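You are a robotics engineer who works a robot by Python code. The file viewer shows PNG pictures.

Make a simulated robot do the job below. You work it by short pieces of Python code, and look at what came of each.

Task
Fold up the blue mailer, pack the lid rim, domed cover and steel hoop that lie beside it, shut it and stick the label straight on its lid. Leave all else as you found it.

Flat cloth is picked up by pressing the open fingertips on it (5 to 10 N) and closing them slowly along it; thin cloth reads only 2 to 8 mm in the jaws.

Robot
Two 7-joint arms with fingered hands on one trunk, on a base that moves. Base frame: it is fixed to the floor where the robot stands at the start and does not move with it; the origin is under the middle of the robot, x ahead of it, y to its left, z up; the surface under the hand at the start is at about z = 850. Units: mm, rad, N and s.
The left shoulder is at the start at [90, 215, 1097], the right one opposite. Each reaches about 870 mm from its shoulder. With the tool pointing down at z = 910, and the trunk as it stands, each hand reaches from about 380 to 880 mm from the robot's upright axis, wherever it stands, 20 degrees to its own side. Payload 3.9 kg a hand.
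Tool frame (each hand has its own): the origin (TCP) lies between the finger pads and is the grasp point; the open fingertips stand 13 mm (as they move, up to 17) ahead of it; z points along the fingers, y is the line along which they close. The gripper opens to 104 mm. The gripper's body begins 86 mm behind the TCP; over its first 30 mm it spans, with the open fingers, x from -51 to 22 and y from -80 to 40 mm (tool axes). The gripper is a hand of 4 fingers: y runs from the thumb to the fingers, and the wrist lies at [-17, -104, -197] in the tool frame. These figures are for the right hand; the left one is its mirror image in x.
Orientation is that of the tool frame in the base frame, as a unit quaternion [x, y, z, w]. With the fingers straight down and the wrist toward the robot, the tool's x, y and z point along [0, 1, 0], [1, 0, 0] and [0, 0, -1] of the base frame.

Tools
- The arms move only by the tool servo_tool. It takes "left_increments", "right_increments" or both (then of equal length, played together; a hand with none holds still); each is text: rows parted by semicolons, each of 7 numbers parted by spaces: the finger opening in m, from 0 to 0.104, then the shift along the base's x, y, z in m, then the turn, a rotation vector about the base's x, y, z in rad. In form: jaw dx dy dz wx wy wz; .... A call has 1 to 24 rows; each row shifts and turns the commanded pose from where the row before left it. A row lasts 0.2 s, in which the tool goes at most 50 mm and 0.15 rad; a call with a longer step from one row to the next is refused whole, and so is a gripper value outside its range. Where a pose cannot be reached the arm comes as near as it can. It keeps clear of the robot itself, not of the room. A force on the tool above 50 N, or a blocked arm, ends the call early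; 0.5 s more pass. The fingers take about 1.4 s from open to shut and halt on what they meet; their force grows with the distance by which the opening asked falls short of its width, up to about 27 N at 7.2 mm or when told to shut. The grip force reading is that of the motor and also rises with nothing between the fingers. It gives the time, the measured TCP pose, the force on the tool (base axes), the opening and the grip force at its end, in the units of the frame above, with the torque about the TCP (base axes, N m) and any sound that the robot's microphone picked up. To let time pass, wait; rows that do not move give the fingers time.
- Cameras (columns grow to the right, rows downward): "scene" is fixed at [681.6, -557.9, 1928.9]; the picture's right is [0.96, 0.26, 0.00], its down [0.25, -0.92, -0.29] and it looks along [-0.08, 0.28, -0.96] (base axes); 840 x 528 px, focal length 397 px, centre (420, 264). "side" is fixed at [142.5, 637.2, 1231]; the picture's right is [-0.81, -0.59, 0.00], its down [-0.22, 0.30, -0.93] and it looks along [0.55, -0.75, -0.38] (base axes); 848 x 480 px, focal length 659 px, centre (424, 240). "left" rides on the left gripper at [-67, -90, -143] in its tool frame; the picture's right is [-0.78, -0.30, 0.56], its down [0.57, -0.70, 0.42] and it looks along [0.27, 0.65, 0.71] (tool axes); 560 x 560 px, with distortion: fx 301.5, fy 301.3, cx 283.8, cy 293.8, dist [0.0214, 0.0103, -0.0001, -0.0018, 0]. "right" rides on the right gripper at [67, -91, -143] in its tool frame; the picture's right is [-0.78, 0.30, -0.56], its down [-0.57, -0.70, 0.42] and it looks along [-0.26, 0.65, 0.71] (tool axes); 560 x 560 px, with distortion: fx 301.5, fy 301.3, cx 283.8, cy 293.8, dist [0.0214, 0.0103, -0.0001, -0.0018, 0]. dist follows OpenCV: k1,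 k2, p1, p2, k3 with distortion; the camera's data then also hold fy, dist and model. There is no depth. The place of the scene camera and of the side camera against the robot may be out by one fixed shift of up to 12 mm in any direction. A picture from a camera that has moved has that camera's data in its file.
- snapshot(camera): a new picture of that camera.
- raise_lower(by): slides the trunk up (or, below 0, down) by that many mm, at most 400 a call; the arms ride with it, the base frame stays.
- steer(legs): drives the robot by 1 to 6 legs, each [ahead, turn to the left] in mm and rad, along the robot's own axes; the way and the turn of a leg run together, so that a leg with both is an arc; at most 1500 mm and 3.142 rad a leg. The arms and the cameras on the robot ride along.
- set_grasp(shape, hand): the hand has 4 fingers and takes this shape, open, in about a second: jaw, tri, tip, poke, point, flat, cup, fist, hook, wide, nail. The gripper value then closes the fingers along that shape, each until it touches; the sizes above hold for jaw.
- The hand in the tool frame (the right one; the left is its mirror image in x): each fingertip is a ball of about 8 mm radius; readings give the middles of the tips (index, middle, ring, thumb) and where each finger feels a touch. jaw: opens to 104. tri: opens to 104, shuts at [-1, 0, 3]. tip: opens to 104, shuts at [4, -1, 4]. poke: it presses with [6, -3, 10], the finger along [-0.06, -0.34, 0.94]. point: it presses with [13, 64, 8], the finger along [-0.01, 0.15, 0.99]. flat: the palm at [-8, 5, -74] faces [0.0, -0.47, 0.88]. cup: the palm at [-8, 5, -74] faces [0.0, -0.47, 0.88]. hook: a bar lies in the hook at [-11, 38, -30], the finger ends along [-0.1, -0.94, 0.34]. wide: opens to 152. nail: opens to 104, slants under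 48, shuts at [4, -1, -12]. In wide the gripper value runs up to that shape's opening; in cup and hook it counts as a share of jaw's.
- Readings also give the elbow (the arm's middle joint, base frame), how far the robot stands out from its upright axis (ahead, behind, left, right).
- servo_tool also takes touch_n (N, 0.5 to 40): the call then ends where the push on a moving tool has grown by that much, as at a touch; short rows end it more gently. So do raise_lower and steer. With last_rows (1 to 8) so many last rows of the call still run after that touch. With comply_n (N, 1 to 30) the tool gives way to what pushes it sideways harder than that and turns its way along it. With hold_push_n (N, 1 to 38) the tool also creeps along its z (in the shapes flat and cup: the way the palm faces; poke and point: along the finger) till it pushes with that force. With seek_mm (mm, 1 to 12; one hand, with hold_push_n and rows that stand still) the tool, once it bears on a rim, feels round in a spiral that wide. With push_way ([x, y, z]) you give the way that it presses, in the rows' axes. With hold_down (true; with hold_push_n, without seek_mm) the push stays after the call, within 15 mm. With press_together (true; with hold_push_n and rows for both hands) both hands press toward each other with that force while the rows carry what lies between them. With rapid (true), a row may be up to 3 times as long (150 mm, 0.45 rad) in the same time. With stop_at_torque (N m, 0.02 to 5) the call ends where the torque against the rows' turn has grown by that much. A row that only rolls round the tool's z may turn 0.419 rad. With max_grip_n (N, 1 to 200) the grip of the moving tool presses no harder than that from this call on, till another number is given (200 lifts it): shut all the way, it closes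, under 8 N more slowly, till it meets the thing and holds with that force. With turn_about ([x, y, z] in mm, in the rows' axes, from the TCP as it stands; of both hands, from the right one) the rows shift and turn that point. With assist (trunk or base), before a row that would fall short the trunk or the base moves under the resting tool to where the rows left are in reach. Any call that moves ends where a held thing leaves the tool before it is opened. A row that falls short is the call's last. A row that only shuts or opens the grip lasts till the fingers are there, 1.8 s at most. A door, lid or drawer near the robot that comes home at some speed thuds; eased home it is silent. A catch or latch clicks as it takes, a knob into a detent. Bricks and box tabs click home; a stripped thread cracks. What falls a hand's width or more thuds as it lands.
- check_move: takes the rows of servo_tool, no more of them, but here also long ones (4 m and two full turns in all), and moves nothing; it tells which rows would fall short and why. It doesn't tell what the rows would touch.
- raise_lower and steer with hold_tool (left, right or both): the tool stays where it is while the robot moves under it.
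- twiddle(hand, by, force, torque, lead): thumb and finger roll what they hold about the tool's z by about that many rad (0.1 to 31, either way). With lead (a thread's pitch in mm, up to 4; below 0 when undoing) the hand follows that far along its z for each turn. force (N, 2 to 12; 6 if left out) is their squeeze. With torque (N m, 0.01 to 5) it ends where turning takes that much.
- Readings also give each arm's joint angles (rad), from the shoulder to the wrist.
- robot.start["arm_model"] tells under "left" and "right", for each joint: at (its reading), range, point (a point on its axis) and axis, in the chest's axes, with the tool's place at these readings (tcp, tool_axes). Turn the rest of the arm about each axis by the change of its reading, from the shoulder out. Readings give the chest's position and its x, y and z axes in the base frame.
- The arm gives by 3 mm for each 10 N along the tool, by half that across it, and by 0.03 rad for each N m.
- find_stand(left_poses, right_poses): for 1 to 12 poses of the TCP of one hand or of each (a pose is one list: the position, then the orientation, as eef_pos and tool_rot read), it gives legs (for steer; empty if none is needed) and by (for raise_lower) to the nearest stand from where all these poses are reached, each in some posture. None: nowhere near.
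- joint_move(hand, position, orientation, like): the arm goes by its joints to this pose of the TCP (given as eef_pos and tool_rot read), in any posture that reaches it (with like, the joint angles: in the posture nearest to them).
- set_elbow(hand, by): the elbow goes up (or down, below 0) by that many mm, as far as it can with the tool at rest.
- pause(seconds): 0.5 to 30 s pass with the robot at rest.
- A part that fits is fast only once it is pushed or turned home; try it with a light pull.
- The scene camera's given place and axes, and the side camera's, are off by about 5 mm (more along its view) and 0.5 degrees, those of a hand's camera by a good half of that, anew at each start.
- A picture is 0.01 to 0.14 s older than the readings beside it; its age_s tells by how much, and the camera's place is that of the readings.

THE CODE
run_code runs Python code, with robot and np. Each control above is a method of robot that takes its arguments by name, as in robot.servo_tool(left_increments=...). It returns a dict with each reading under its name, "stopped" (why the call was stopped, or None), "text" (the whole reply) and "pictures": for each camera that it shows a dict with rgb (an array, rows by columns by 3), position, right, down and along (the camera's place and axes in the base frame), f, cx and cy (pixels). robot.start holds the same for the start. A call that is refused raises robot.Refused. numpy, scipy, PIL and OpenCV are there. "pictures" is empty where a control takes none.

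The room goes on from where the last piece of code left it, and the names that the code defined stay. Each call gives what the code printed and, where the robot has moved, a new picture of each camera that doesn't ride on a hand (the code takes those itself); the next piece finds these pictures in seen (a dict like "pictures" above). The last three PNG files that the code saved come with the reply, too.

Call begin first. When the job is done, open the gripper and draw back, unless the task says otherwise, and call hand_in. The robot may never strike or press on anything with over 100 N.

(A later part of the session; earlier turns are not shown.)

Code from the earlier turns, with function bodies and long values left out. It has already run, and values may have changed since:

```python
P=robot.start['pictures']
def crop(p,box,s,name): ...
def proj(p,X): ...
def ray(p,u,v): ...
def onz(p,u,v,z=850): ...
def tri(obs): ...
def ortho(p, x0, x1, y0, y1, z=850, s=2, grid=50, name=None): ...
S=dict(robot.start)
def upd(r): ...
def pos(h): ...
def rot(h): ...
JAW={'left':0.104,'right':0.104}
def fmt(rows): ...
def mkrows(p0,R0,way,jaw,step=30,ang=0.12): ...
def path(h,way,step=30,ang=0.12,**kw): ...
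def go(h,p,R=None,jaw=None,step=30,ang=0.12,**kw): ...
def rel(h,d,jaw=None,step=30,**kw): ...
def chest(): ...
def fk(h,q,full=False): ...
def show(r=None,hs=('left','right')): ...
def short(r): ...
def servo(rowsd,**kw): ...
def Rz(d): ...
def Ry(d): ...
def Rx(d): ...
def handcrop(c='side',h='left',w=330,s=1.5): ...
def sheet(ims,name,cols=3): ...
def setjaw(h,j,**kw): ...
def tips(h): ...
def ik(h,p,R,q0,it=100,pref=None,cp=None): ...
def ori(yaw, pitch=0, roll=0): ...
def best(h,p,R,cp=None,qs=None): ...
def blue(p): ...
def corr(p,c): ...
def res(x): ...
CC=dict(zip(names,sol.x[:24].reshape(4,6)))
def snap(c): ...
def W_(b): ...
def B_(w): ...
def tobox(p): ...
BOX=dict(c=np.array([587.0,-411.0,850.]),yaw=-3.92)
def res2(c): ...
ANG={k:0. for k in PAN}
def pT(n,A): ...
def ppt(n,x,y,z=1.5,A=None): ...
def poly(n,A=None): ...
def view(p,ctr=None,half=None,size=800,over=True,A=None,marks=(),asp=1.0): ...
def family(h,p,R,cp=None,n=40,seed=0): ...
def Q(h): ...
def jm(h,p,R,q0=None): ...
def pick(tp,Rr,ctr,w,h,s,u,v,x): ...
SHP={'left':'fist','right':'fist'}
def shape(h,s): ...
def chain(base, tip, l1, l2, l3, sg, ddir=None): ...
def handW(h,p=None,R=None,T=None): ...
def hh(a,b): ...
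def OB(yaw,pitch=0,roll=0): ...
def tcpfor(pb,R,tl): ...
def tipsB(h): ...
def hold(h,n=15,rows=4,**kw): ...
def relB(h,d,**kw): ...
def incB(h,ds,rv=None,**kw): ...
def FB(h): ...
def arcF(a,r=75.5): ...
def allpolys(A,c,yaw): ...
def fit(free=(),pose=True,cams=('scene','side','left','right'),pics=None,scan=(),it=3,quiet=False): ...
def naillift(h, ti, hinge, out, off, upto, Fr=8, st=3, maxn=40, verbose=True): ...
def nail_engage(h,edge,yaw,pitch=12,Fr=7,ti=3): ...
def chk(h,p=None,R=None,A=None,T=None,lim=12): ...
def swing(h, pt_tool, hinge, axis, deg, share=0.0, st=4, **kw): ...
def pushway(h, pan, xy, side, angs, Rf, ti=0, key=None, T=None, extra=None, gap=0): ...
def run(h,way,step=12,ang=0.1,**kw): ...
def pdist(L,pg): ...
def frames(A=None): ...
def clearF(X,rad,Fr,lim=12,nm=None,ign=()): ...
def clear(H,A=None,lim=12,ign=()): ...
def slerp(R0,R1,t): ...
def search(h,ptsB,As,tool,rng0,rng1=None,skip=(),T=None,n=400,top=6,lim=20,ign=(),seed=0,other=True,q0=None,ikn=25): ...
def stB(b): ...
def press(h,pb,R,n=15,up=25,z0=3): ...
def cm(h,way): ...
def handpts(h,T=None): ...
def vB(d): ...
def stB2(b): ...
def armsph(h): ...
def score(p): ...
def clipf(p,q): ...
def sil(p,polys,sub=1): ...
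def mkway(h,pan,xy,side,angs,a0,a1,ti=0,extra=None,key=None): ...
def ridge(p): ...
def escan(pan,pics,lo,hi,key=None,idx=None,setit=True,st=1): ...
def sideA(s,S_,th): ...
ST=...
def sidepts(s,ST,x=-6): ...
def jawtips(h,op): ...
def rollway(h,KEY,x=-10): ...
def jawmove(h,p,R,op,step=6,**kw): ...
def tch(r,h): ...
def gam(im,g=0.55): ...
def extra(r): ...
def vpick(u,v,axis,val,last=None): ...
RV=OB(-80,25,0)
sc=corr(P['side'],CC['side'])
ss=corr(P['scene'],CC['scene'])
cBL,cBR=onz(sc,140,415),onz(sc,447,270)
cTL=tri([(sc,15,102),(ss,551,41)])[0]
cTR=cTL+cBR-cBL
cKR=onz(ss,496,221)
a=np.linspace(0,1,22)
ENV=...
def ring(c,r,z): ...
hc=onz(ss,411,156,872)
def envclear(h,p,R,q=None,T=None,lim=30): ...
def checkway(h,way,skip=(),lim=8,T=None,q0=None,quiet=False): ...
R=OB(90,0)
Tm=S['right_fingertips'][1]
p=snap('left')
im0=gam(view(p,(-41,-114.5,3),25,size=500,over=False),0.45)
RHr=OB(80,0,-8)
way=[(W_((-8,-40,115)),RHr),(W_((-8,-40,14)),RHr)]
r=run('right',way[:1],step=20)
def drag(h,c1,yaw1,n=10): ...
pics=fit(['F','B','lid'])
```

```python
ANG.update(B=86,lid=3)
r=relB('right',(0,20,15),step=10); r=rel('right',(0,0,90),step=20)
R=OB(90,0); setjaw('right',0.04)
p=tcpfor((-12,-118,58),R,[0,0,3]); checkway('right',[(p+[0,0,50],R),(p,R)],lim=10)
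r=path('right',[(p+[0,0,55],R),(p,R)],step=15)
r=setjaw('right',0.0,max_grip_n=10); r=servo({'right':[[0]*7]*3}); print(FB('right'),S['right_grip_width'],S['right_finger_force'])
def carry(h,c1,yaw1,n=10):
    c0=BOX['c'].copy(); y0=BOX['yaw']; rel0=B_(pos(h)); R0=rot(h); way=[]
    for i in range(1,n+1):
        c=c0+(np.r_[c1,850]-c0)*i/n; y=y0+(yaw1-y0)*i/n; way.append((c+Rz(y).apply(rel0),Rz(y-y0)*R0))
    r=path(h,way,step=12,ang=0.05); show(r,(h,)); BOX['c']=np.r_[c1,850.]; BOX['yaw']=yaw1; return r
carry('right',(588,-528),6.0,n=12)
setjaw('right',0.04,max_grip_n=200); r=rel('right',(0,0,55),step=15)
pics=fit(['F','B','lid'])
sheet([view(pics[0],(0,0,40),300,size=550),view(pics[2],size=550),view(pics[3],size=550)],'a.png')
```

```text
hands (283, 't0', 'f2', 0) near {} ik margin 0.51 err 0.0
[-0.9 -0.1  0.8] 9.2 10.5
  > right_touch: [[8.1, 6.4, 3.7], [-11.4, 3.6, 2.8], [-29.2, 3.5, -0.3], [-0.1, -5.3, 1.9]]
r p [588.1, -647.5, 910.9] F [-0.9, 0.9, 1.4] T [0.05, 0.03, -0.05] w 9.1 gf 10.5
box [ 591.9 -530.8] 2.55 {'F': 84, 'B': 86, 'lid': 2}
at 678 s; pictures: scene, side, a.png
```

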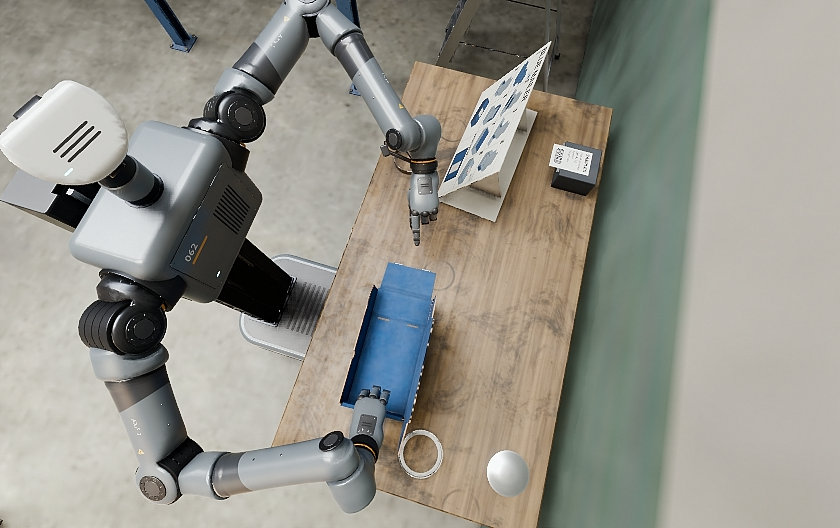

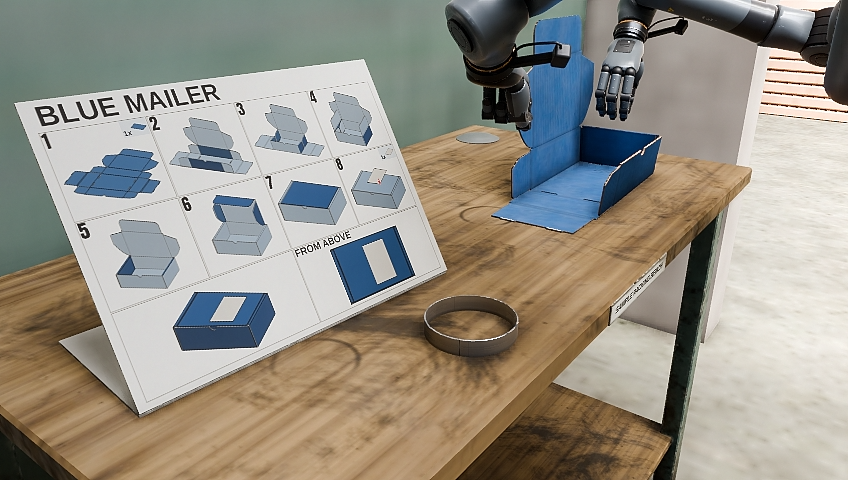

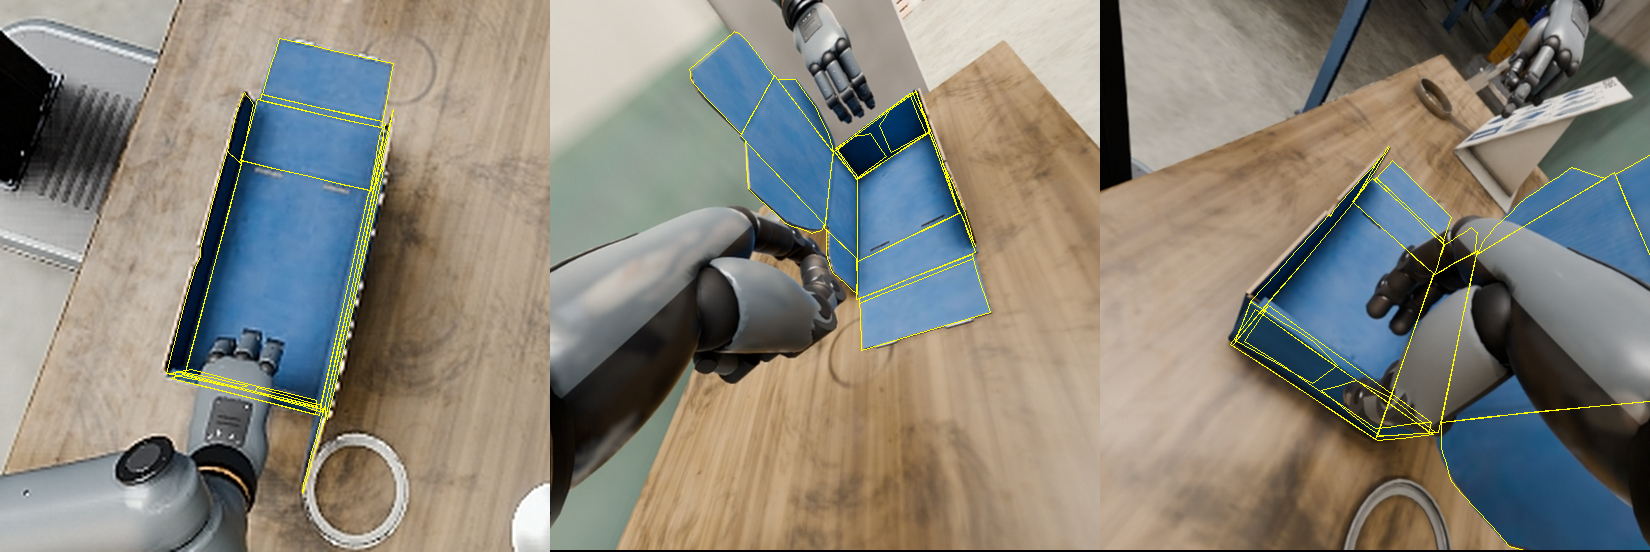

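```python
setjaw('right',0.0)
RHr=OB(78,2,-8)
r=go('right',W_((-10,-42,118)),RHr,step=20); press('right',(-10,-42),RHr,24,up=20); print(chk('right',lim=15))
T0=S['left_fingertips'][0]; print(SHP,T0)
wayF=mkway('left','eFL',(-110,175),-1,np.linspace(-14,137,16),(-80,33,25),(-95,22,10))
preF=[(wayF[0][0]+vB([0,30,75]),wayF[0][1]),(wayF[0][0]+vB([0,30,0]),wayF[0][1])]
checkway('left',preF+wayF[1:],skip=['t0'],lim=12); cm('left',preF+wayF)
wayK=mkway('left','eBL',(112,177),-1,np.linspace(-12,136,15),(-62,19,-37),(-82,35,25))
preK=[(wayK[0][0]+vB([-10,55,60]),wayK[0][1]),(wayK[0][0]+vB([3,45,8]),wayK[0][1])]
ANG['eFL']=92; checkway('left',preK+wayK[1:],skip=['t0'],lim=12); ANG['eFL']=-2
```

```text
> left_mean force: [0.08, -0.06, 0.05]
  > right_mean force: [-1.9, 0.78, 15.4]
  > right_still pressing with: 24
  > right_touch: [[7.4, 1.9, 6.8], -, -, -]
r p [582.2, -571.8, 867.4] F [-2.6, 0.5, 22.6] T [0.12, 0.24, 0.02] w 0.0 gf 27.3
((294, 't0', 'f0'), {'floor': (2.7, 't0'), 'table': (5.7, 't0')})
{'left': 'point', 'right': 'jaw'} [-13.6, 63.4, 0.6]
hands (84, 'f0', 't0', 16) near {'eFL': (1.8, 'f0', 16)} ik margin 0.12 err 0.0
every row is in reach
left fingertips at the last pose, as now bent (base frame): [[556.0, -450.0, 889.0], [578.0, -365.0, 918.0], [597.0, -361.0, 925.0], [549.0, -409.0, 899.0]]
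hands (83, 'f2', 't0', 15) near {'card': (-50, 'wrist', 1), 'eBL': (3.9, 'f0', 2)} ik margin 0.71 err 0.0
at 686 s; pictures: scene, side
```

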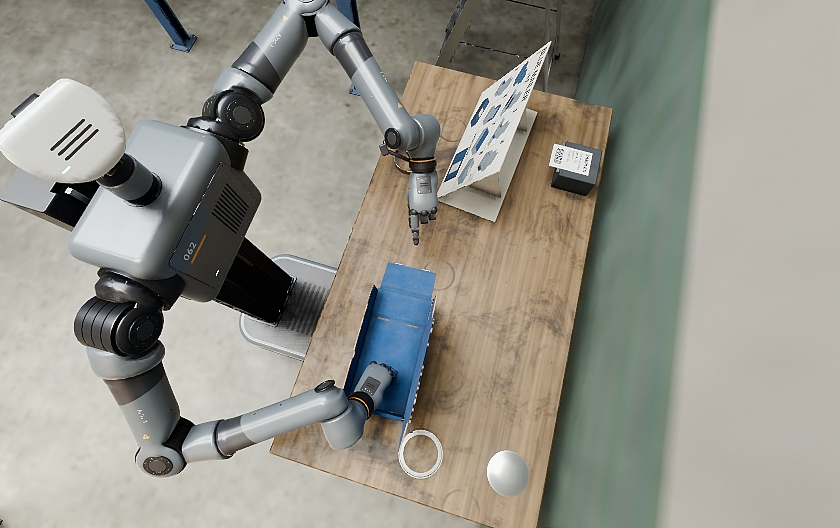

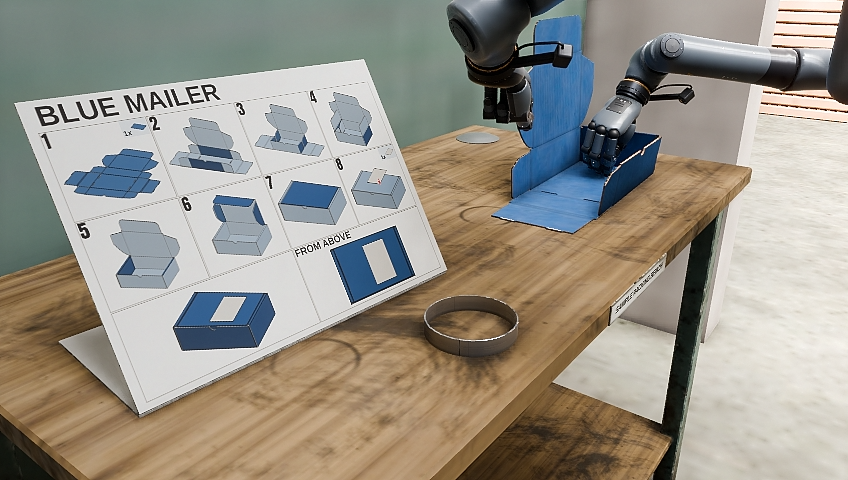

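```python
r=run('left',[(preF[0][0]+[40,40,30],slerp(rot('left'),preF[0][1],0.6))]+preF,step=25)
r=run('left',wayF,step=8); print(FB('left'),tipsB('left')[0],r.get('left_touch'))
r=run('left',wayF[-2:8:-1]+[(wayF[9][0]+vB([15,50,55]),wayF[9][1])],step=10)
r=go('left',W_((0,235,120)),OB(-80,10,0),step=25)
pics=[snap(c) for c in('scene','side','left','right')]
ANG['eFL']=92; fit(['B','lid'],pics=pics,it=2)
escan('eFL',[pics[0],pics[2]],60,120); escan('F',[pics[3]],75,100)
ENVP=np.vstack(list(ENV.values()))
from scipy.spatial import cKDTree
def search(h,ptsB,As,tool,rng0,rng1=None,skip=(),T=None,n=400,top=6,lim=20,ign=(),seed=0,other=True,q0=None,ikn=25,envm=15):
    tree=cKDTree(np.vstack(list(ENV.values())))
    rs=np.random.RandomState(seed); pts,rad,nm=handpts(h,T); k=~np.isin(nm,skip); k[1::2]&=np.isin(nm[1::2],['wrist','cam'])
    Frs=[frames(A) for A in As]; res=[]; o='left' if h=='right' else 'right'; Ho=handW(o) if other is True else other
    for i in range(n):
        a0=[rs.uniform(*r) for r in rng0]; a1=a0 if rng1 is None else [rs.uniform(*r) for r in rng1]
        R0,R1=OB(*a0),OB(*a1); m=lim; way=[]
        for j,(pb,Fr) in enumerate(zip(ptsB,Frs)):
            R=slerp(R0,R1,j/max(1,len(ptsB)-1)); p=tcpfor(pb,R,tool); way.append((p,R,As[j])); X=p+R.apply(pts[k])
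            m=min(m,(tree.query(X)[0]-rad[k]).min()-envm)
            if m<-8: break
            c=clearF(B_(X),rad[k],Fr,lim,None,ign); m=min([m]+[v[0] for v in c.values()])
            if Ho: m=min(m,hh((Ho[0][::2],Ho[1][::2],Ho[2][::2]),(X,rad[k],nm[k]))[0]-10)
            if m<-8: break
        if m>=-8: res.append((round(m,1),np.round(a0),np.round(a1),way))
    res.sort(key=lambda r:-r[0]); out=[]
    for m,a0,a1,way in res[:ikn]:
        q=Q(h) if q0 is None else q0; mm=9
        for w in way:
            q,e,mg,el=ik(h,w[0],w[1],q,40); mm=min(mm,mg if e<3 else -1)
            if mm<0.05: break
        if mm>=0.05: out.append((m,round(mm,2),a0,a1,way))
    out.sort(key=lambda r:-(min(r[0],lim)+20*min(r[1],0.5)))
    for o_ in out[:top]: print('  clr',o_[0],'ik',o_[1],o_[2],o_[3])
    print('  feasible',len(res),len(out)); return out
es=np.linspace(0,136,8); pan='eBL'; xy=(112,177)
As=[{pan:e} for e in es]; ptsB=[ppt(pan,*xy,-7.5,A) for A in As]
ptsB=[ptsB[0]+[12,25,5]]+ptsB; As=[As[0]]+As
o=search('left',ptsB,As,S['left_fingertips'][0],[(-75,-10),(-15,35),(-70,0)],[(-95,-45),(10,45),(-25,45)],skip=['t0'],n=1500,ikn=25,top=6,envm=20)
sheet([view(pics[2],size=550),view(pics[0],(0,100,30),130,size=550)],'a.png')
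```

```text
[ 1.1  0.4 -0.9] [-36.1  81.8  41.6] [[-18.4, 67.8, 5.5], None, None, None]
box [ 589.2 -530.8] 2.24 {'B': 86, 'lid': 1}
eFL 92 [(92, 0.086), (92, 0.087)]
F 83 [(83, 0.132)]
  clr 6.9 ik 0.59 [-37. -10. -28.] [-76.  40.  -3.]
  clr 6.3 ik 0.59 [-18.  -8. -51.] [-72.  31.  -4.]
  clr 6.2 ik 0.68 [-21.  -3. -47.] [-83.  40.  -4.]
  clr 6.0 ik 0.5 [-21.  -1. -52.] [-67.  27.   6.]
  clr 5.7 ik 0.49 [-19. -14. -33.] [-75.  28.   1.]
  clr 5.5 ik 0.61 [-34.   3. -41.] [-78.  27.   1.]
  feasible 752 22
at 703 s; pictures: scene, side, a.png
```

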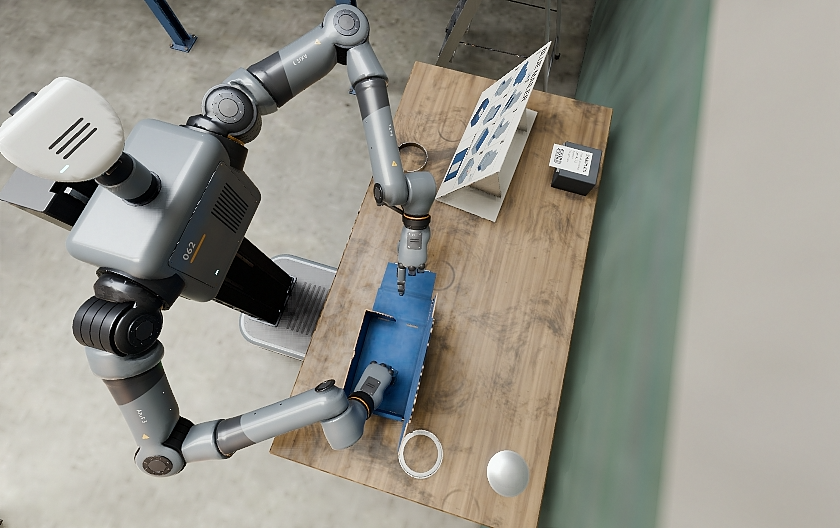

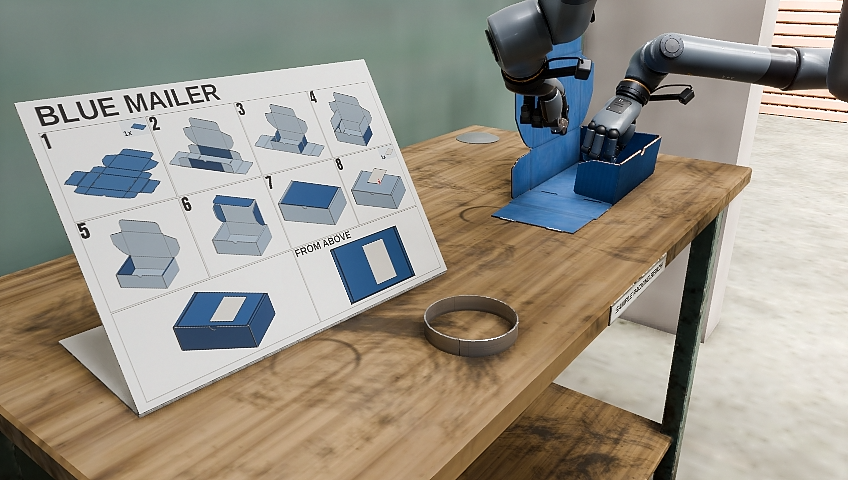

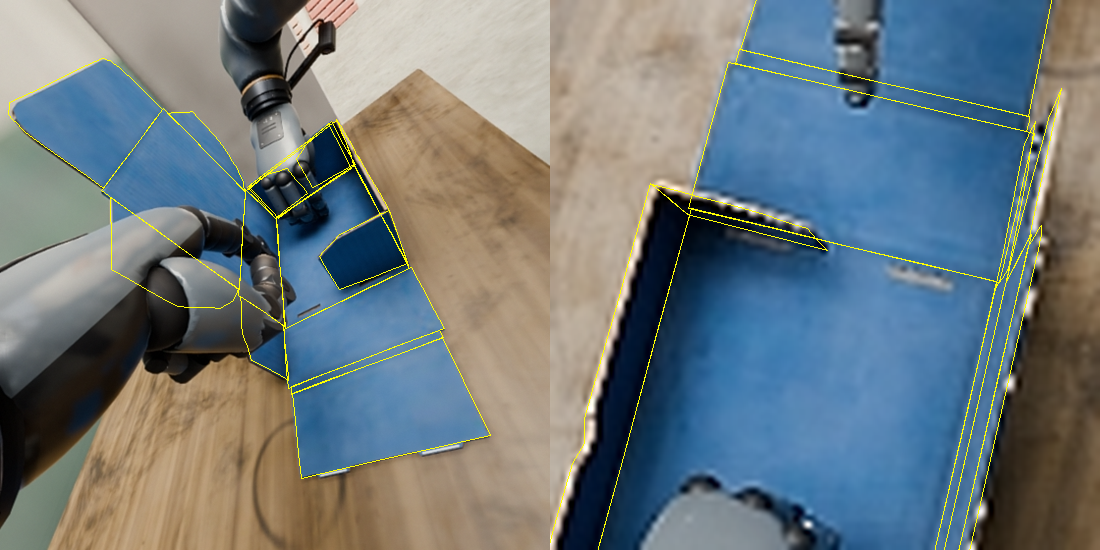

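```python
R0,R1=OB(-30,-6,-38),OB(-78,36,-3)
angs=np.linspace(-10,136,16)
wayK=pushway('left','eBL',(112,177),-1,angs,lambda a:slerp(R0,R1,np.clip((a+20)/156,0,1)))
Rs=wayK[0][1]
preK=[(wayK[0][0]+vB([-50,45,65]),Rs),(wayK[0][0]+vB([3,35,25]),Rs),(wayK[0][0]+vB([3,20,5]),Rs)]
hm,w,mm,em=checkway('left',preK+wayK,skip=['t0'],lim=12); cm('left',preK+wayK)
ok=all(v[0]>(15 if k in ENV else 2) for k,v in w.items() if k!='eBL')
if ok:
    r=run('left',preK,step=20)
    r=run('left',wayK,step=8); print(FB('left'),tipsB('left')[0],r.get('left_touch'))
    r=run('left',wayK[-2:8:-1]+[(wayK[9][0]+vB([-25,50,55]),wayK[9][1])],step=10)
    r=go('left',W_((-10,235,120)),OB(-80,10,0),step=25)
    pics=[snap(c) for c in('scene','side','left','right')]
    ANG['eBL']=92; fit(['B','lid'],pics=pics,it=2)
    escan('eBL',[pics[0],pics[2]],60,120);escan('eFL',[pics[0],pics[2]],60,120); escan('F',[pics[3]],75,100)
    sheet([view(pics[2],size=550),view(pics[0],(0,100,30),130,size=550),view(pics[3],size=550)],'a.png')
```

```text
hands (82, 'f2', 't0', 18) near {'eBL': (4.2, 'f0', 18)} ik margin 0.46 err 0.0
every row is in reach
left fingertips at the last pose, as now bent (base frame): [[619.0, -449.0, 890.0], [621.0, -357.0, 892.0], [638.0, -347.0, 893.0], [603.0, -411.0, 891.0]]
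[-2.1  1.4  1.1] [32.2 81.6 39.9] [[-8.5, 69.4, 5.6], None, None, None]
box [ 588.4 -531.6] 1.93 {'B': 86, 'lid': 1}
eBL 95 [(95, 0.061), (96, 0.012)]
eFL 91 [(91, 0.085), (91, 0.084)]
F 84 [(84, 0.136)]
at 719 s; pictures: scene, side, a.png
```

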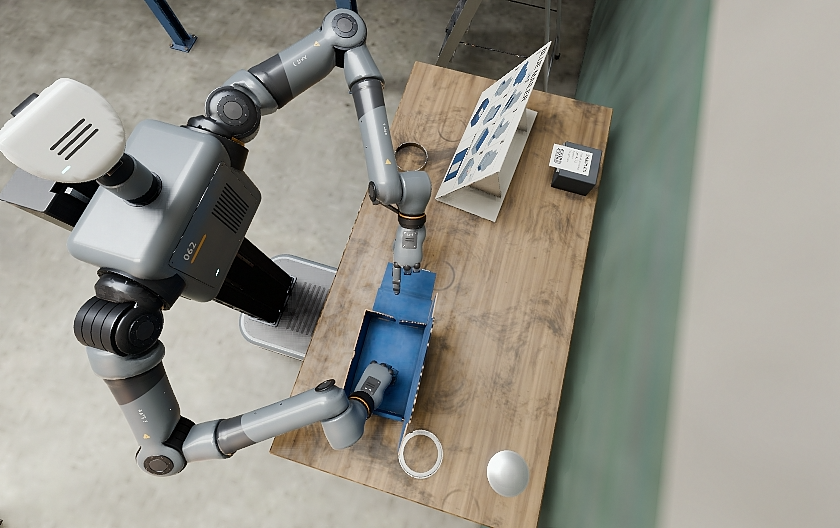

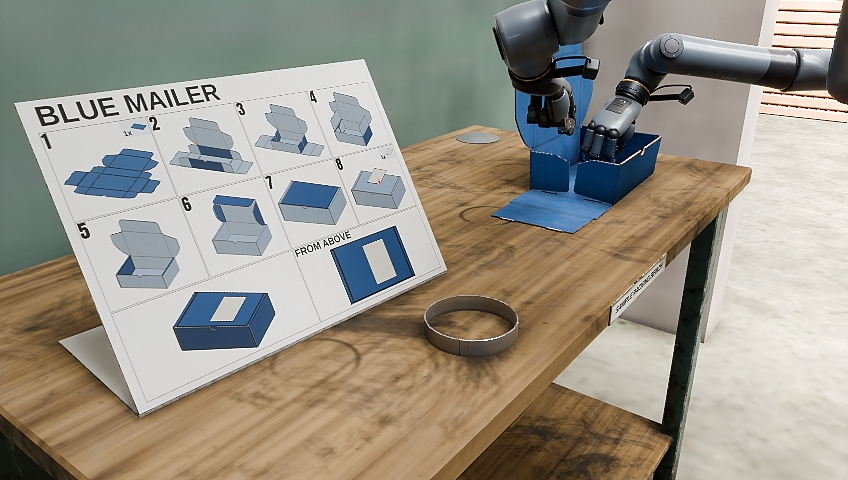

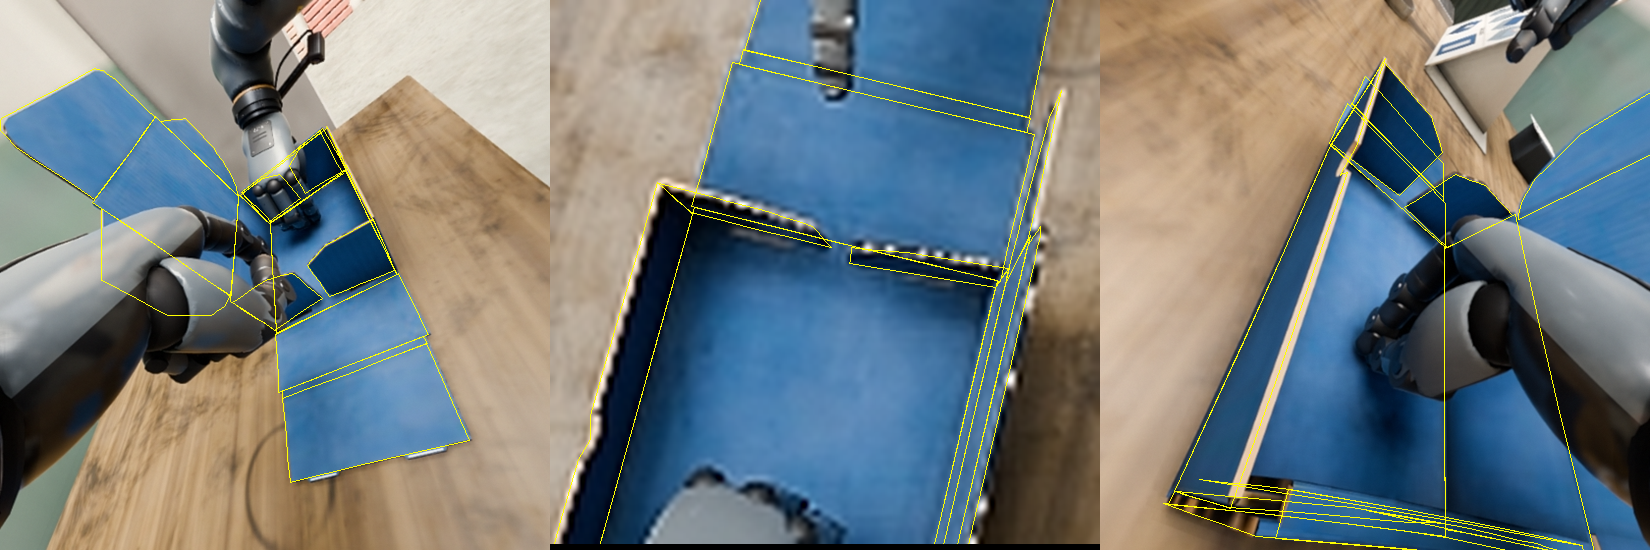

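```python
ims=[view('scene',(0,60,30),330,size=600),view('side',(0,60,60),330,size=600),view('left',size=600),view('right',size=600)]
sheet(ims,'a.png',2)
```

```text
at 719 s; pictures: a.png
```

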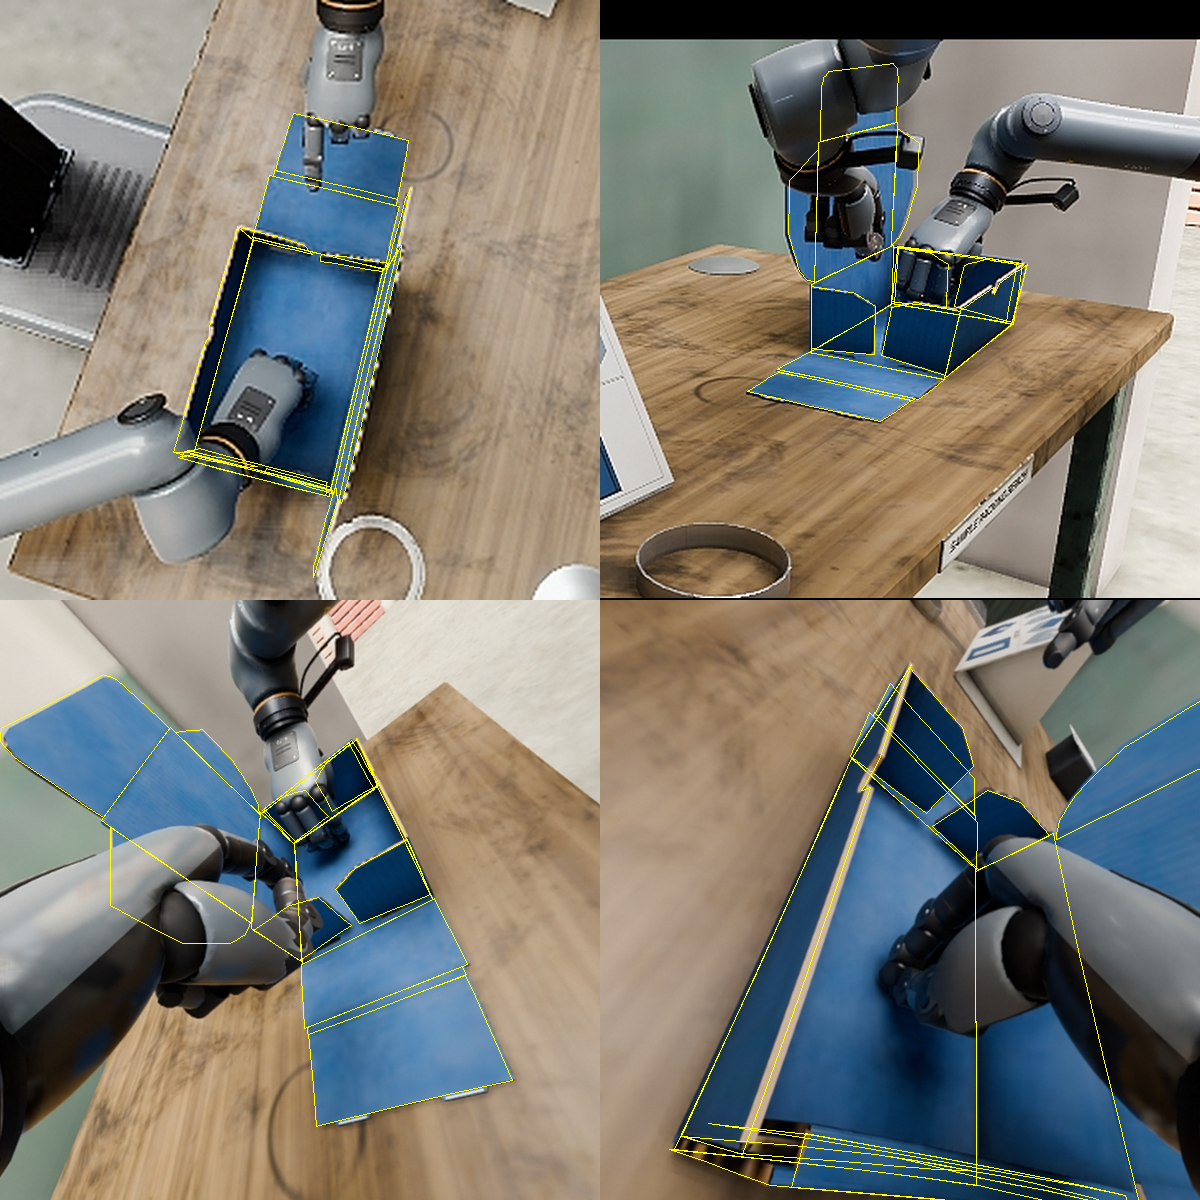

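```python
r=rel('left',(0,30,20))
shape('left','nail'); setjaw('left',0.053)
R=OB(-90,12); fw=np.array([0,-1,0.])
p=tcpfor(np.array([-8,276.5,16])-fw*15,R,S['left_fingertips'][3])
checkway('left',[(p+[0,0,25],R),(p,R),(p+[0,0,-8],R)])
cm('left',[(p+[0,0,25],R),(p+[0,0,-8],R)])
print(S['left_fingertips'],B_(p)); show()
```

```text
hands (202, 'f0', 'f0', 0) near {'table': (-0.5, 't3', 2), 'IL': (6.9, 't3', 2)} ik margin 0.57 err 0.0
every row is in reach
left fingertips at the last pose, as now bent (base frame): [[565.0, -298.0, 868.0], [585.0, -257.0, 900.0], [603.0, -252.0, 909.0], [572.0, -242.0, 857.0]]
[[-9.8, 27.4, -8.8], [10.8, -4.1, -48.2], [30.1, -6.4, -56.9], [-1.7, -29.5, -9.3]] [ -6.3        260.71106705  13.03662219]
l p [570.3, -266.1, 990.8] F [0.6, -0.2, 0.1] T [0.02, 0.01, -0.03] w 53.3 gf 0.1
r p [581.8, -570.7, 864.8] F [-0.6, 2.3, 23.3] T [0.13, 0.27, -0.02] w 0.0 gf 27.1
at 723 s; pictures: scene, side
```

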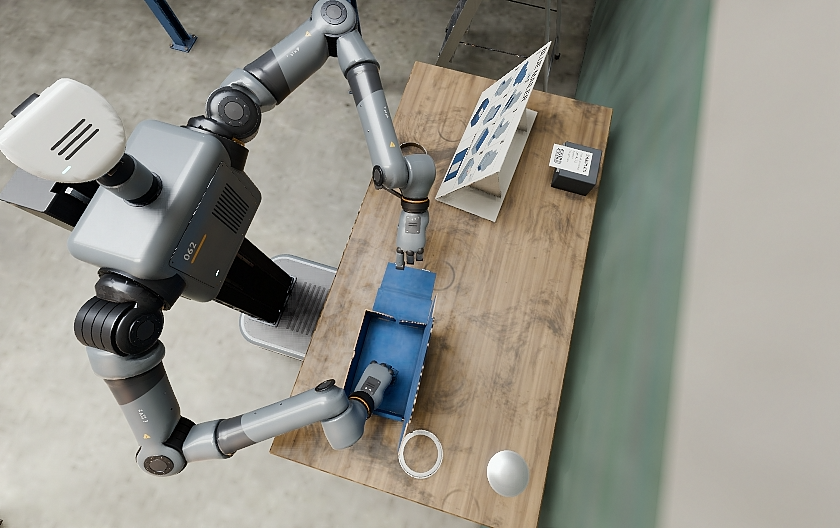

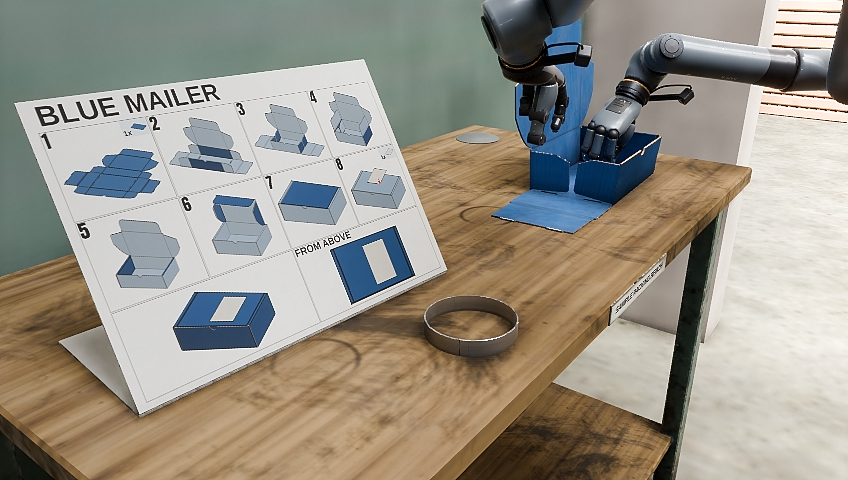

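```python
ok=nail_engage('left',(-8,276.5),-90,Fr=8); print(ok)
if ok:
    a=naillift('left',3,np.array([-8,201,1.5]),(0,1,0),np.array([0,-5.5,-7.5]),50,Fr=8,st=4)
show()
sheet([view('side',(0,200,40),150,size=600,over=False),view('left',size=600,over=False)],'a.png',2)
```

```text
(204, 'f0', 'f0') {'IL': (10.2, 't3'), 'table': (7.5, 't3')}
[ -6.2 297.2   8.5] [ 0.829  1.18  -1.215  1.883  2.042 -0.651 -1.108]
[0.6 0.6 3.3] [ -4.  294.9   8. ] [-5.0, -31.7, -0.2]
[-0.6  1.7  5.8] [ -5.  293.3   9.3] [-4.1, -32.3, 0.1]
[-0.2  0.2  2.1] [ -6.2 288.6  10.2] [-5.0, -31.1, 0.0]
[0.  1.1 3.2] [ -6.  287.5   8.9] [-5.6, -32.0, -0.3]
[0.3 1.  2.7] [ -4.4 286.2   9.4] [-5.5, -31.5, 0.8]
[0.6 2.  2.4] [ -5.4 283.4   7.7] [-0.8, -31.1, -0.5]
[0.5 6.3 5.2] [ -5.9 282.6  10.5] [-1.3, -32.0, -0.2]
[-0.9  8.1  6.3] [ -6.2 283.4   9.7] [-0.7, -33.2, -1.2]
True
a 0.6 r 76.9 Fr 8.2 Ft 6.2 [-0.7, -33.2, -1.2]
a 0.4 r 75.1 Fr 7.5 Ft 0.0 
a 4.9 r 75.9 Fr 8.5 Ft -0.7 
a 7.6 r 75.4 Fr 8.6 Ft -1.7 [4.8, -30.6, -2.1]
a 10.0 r 76.7 Fr 7.4 Ft -1.6 
a 13.4 r 77.7 Fr 7.7 Ft -1.5 
a 17.1 r 76.4 Fr 8.6 Ft -0.3 [5.1, -30.4, -1.0]
a 20.3 r 75.0 Fr 8.9 Ft -1.3 
a 23.0 r 76.0 Fr 7.9 Ft -1.7 
a 26.1 r 76.3 Fr 6.9 Ft -1.5 [6.1, -30.8, -1.1]
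a 30.1 r 75.1 Fr 8.7 Ft -2.2 
a 33.7 r 76.3 Fr 6.7 Ft -1.5 
a 36.0 r 77.5 Fr 8.7 Ft -2.0 [5.4, -31.4, -1.2]
a 39.1 r 77.4 Fr 9.2 Ft -2.0 
a 42.6 r 75.3 Fr 8.4 Ft -1.5 
a 44.7 r 76.7 Fr 8.8 Ft -1.8 [2.4, -31.2, -1.3]
a 48.9 r 75.7 Fr 8.6 Ft -2.3 
a 52.6 r 75.3 Fr 7.4 Ft -1.0 
l p [574.8, -316.0, 916.8] F [1.2, 5.3, 5.3] T [0.17, 0.03, -0.07] w 52.5 gf 0.1
r p [582.2, -570.7, 864.4] F [-0.3, 1.0, 23.6] T [0.08, 0.24, -0.01] w 0.0 gf 27.0
at 745 s; pictures: scene, side, a.png
```

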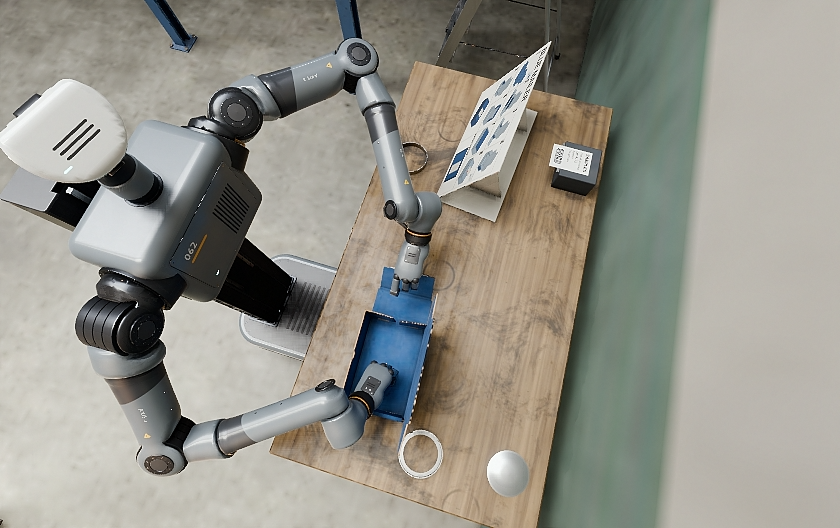

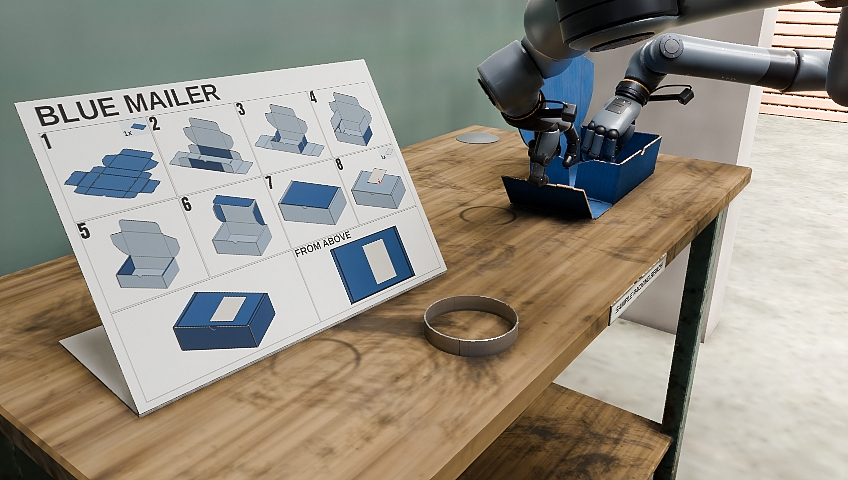

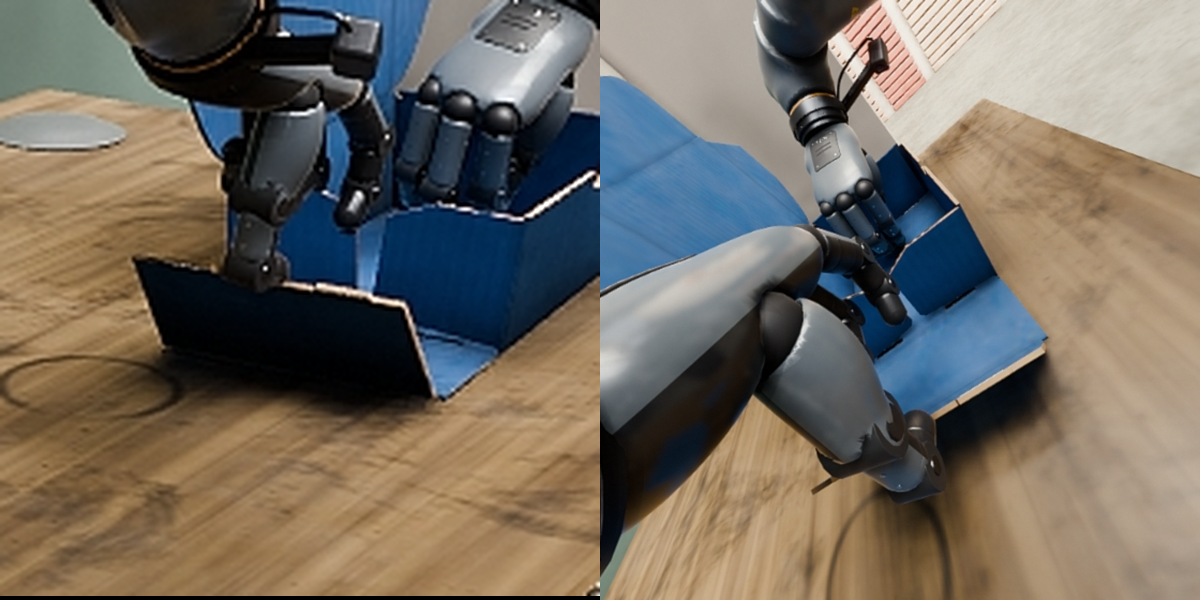

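```python
a=naillift('left',3,np.array([-8,201,1.5]),(0,1,0),np.array([0,-4,-8.5]),70,Fr=8,st=4)
r=incB('left',[[0,2,3]]*2+[[0,6,8]]*3+[[0,15,12]]*2); show(r)
ANG.update(sideA('L',0,33))
pics=fit(['SL','bL','IL'],pose=True)
sheet([view(pics[0],(0,200,40),150,size=600),view(pics[1],(0,200,40),150,size=600),view(pics[2],size=600),view(pics[3],size=600)],'a.png',2)
```

```text
a 51.3 r 75.5 Fr 7.5 Ft -0.8 [0.2, -30.8, 0.3]
a 54.6 r 76.4 Fr 8.5 Ft -1.1 
a 56.3 r 74.5 Fr 9.9 Ft -1.5 
a 61.5 r 76.0 Fr 6.8 Ft -1.2 [-5.5, -31.9, 0.5]
a 63.3 r 77.3 Fr 6.3 Ft -1.0 
a 65.7 r 76.5 Fr 8.3 Ft -1.5 
a 69.8 r 76.3 Fr 7.9 Ft -1.9 [-5.6, -31.9, 0.6]
a 72.5 r 77.0 Fr 7.6 Ft -1.2 
  > right_still pressing with: 24
  > right_touch: [[7.4, -0.7, 6.7], -, -, -]
l p [573.9, -292.0, 982.3] F [-0.1, -0.1, 0.4] T [0.01, 0.03, -0.01] w 52.4 gf 0.1
r p [582.2, -570.8, 864.4] F [-1.2, 2.7, 24.3] T [0.05, 0.25, -0.03] w 0.0 gf 26.9
box [ 588.8 -531.6] 1.93 {'SL': -1, 'bL': 23, 'IL': 13}
at 752 s; pictures: scene, side, a.png
```

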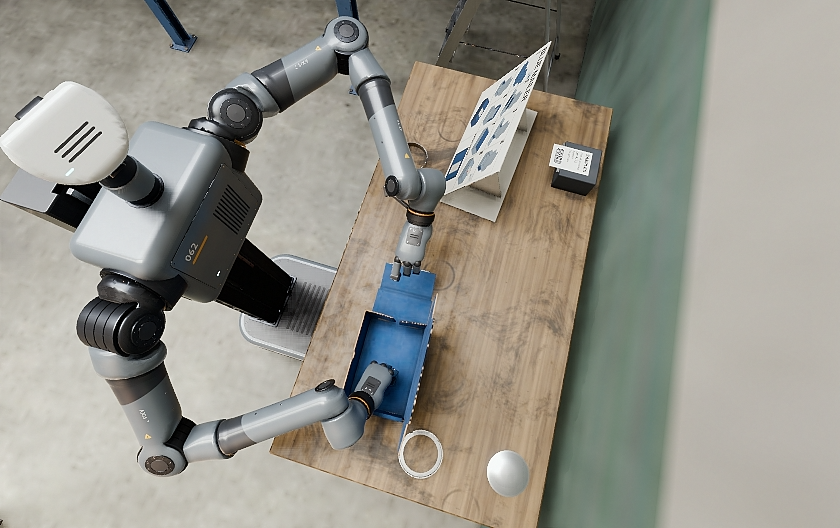

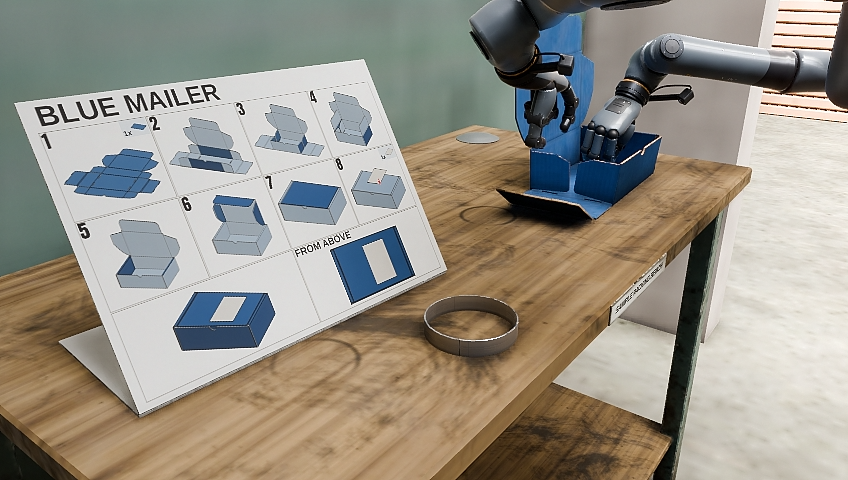

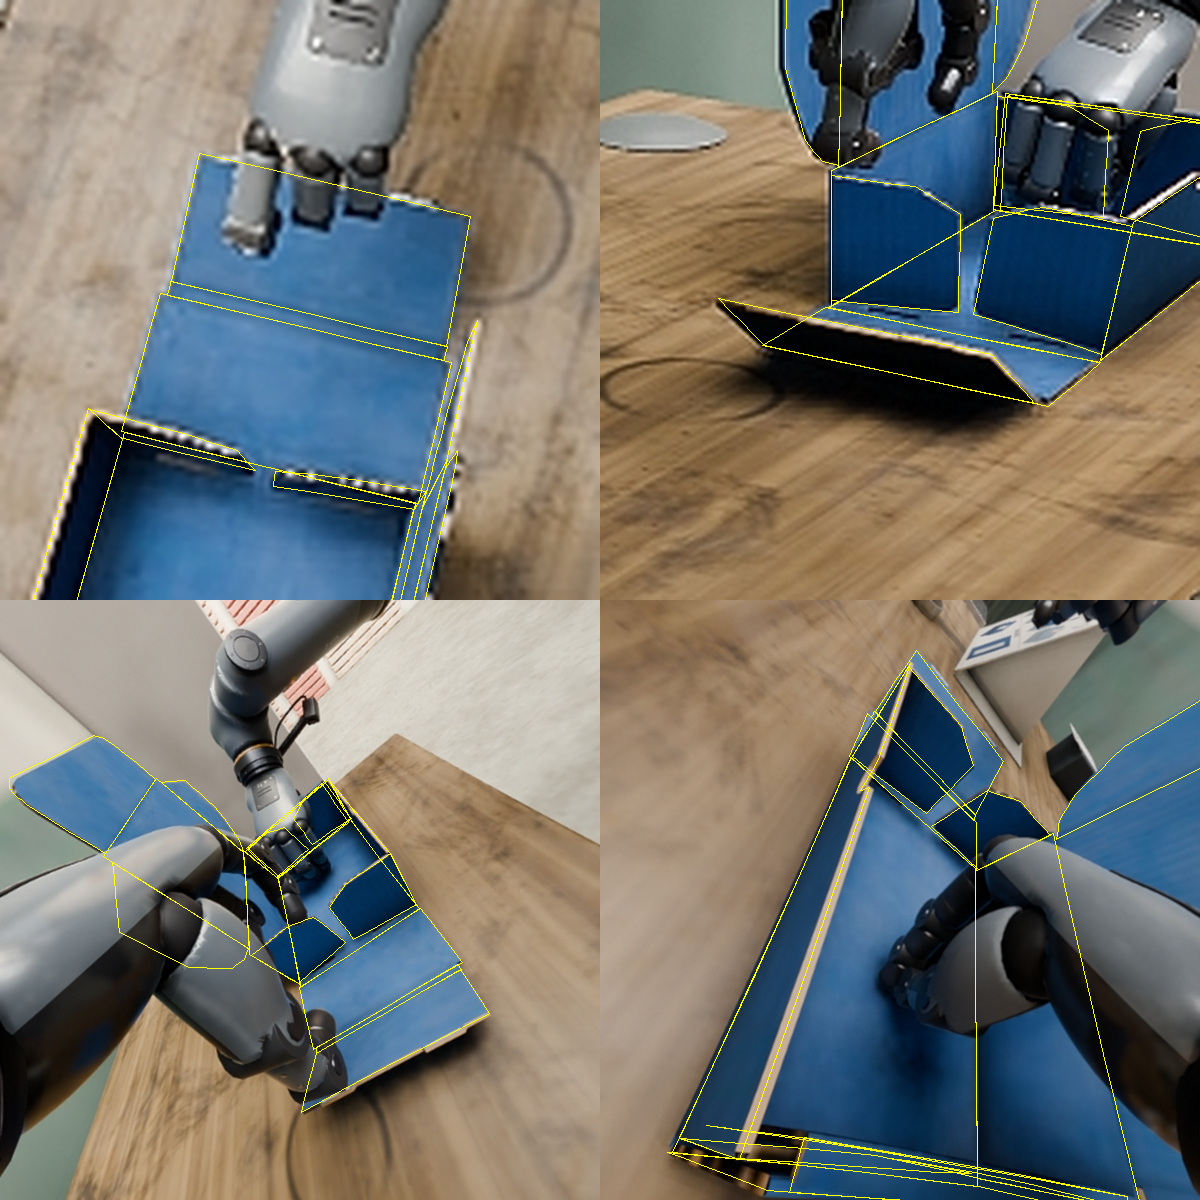

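```python
ANG['SL']=0
shape('left','point'); print(S['left_fingertips'])
Ti=np.array(S['left_fingertips'][0])
As,ptsB=sidepts('L',ST); ptsB[0]=np.array([-6,262,25.]); As=As[:11]; ptsB=ptsB[:11]
print(np.round(ptsB))
R0,R1=OB(-80,32,0),OB(-85,-4,-3)
wayP=[(tcpfor(pb,slerp(R0,R1,j/10),Ti),slerp(R0,R1,j/10),As[j]) for j,pb in enumerate(ptsB)]
app=[(tcpfor(pb,R0,Ti),R0) for pb in [(-6,312,70),(-6,305,24)]]
checkway('left',app,lim=30)
checkway('left',wayP,skip=('t0',),lim=30)
for w in app+wayP[:3]:
    q,e,m,el=ik('left',w[0],w[1],Q('left'),50); print(envclear('left',w[0],w[1],q),el.round(),round(m,2))
```

```text
[[-13.1, 64.5, -1.5], [10.8, -6.4, -54.0], [29.2, -10.0, -54.6], [-21.1, 31.9, -26.1]]
[[ -6. 262.  25.]
 [ -6. 246.  55.]
 [ -6. 221.  85.]
 [ -6. 194. 107.]
 [ -6. 164. 120.]
 [ -6. 131. 125.]
 [ -6.  99. 122.]
 [ -6.  75. 113.]
 [ -6.  67. 100.]
 [ -6.  63.  85.]
 [ -6.  63.  72.]]
hands (301, 'f0', 't0', 0) near {'table': (9.1, 'f2', 1), 'card': (22, 'wrist', 1), 'hoop': (24, 'wrist', 1)} ik margin 0.70 err 0.0
hands (49, 'f0', 'f0', 10) near {'IL': (-5.4, 'f0', 0), 'table': (10.1, 'f2', 0), 'card': (23, 'wrist', 0), 'lid': (27.6, 'palm', 10), 'SL': (17.5, 'th', 10), 'bL': (12.2, 'th', 10), 'wL': (28.6, 'palm', 10), 'eFL': (24.0, 'th', 10), 'eBL': (21.2, 'f2', 10)} ik margin 0.43 err 0.0
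{} [ 201.   47. 1037.] 0.76
{'card': (22, 'wrist'), 'hoop': (24, 'wrist')} [ 206.   32. 1024.] 0.77
{'card': (23, 'wrist')} [ 210.   28. 1021.] 0.8
{} [ 222.   54. 1048.] 0.67
{} [ 245.   76. 1085.] 0.55
at 754 s; pictures: scene, side
```

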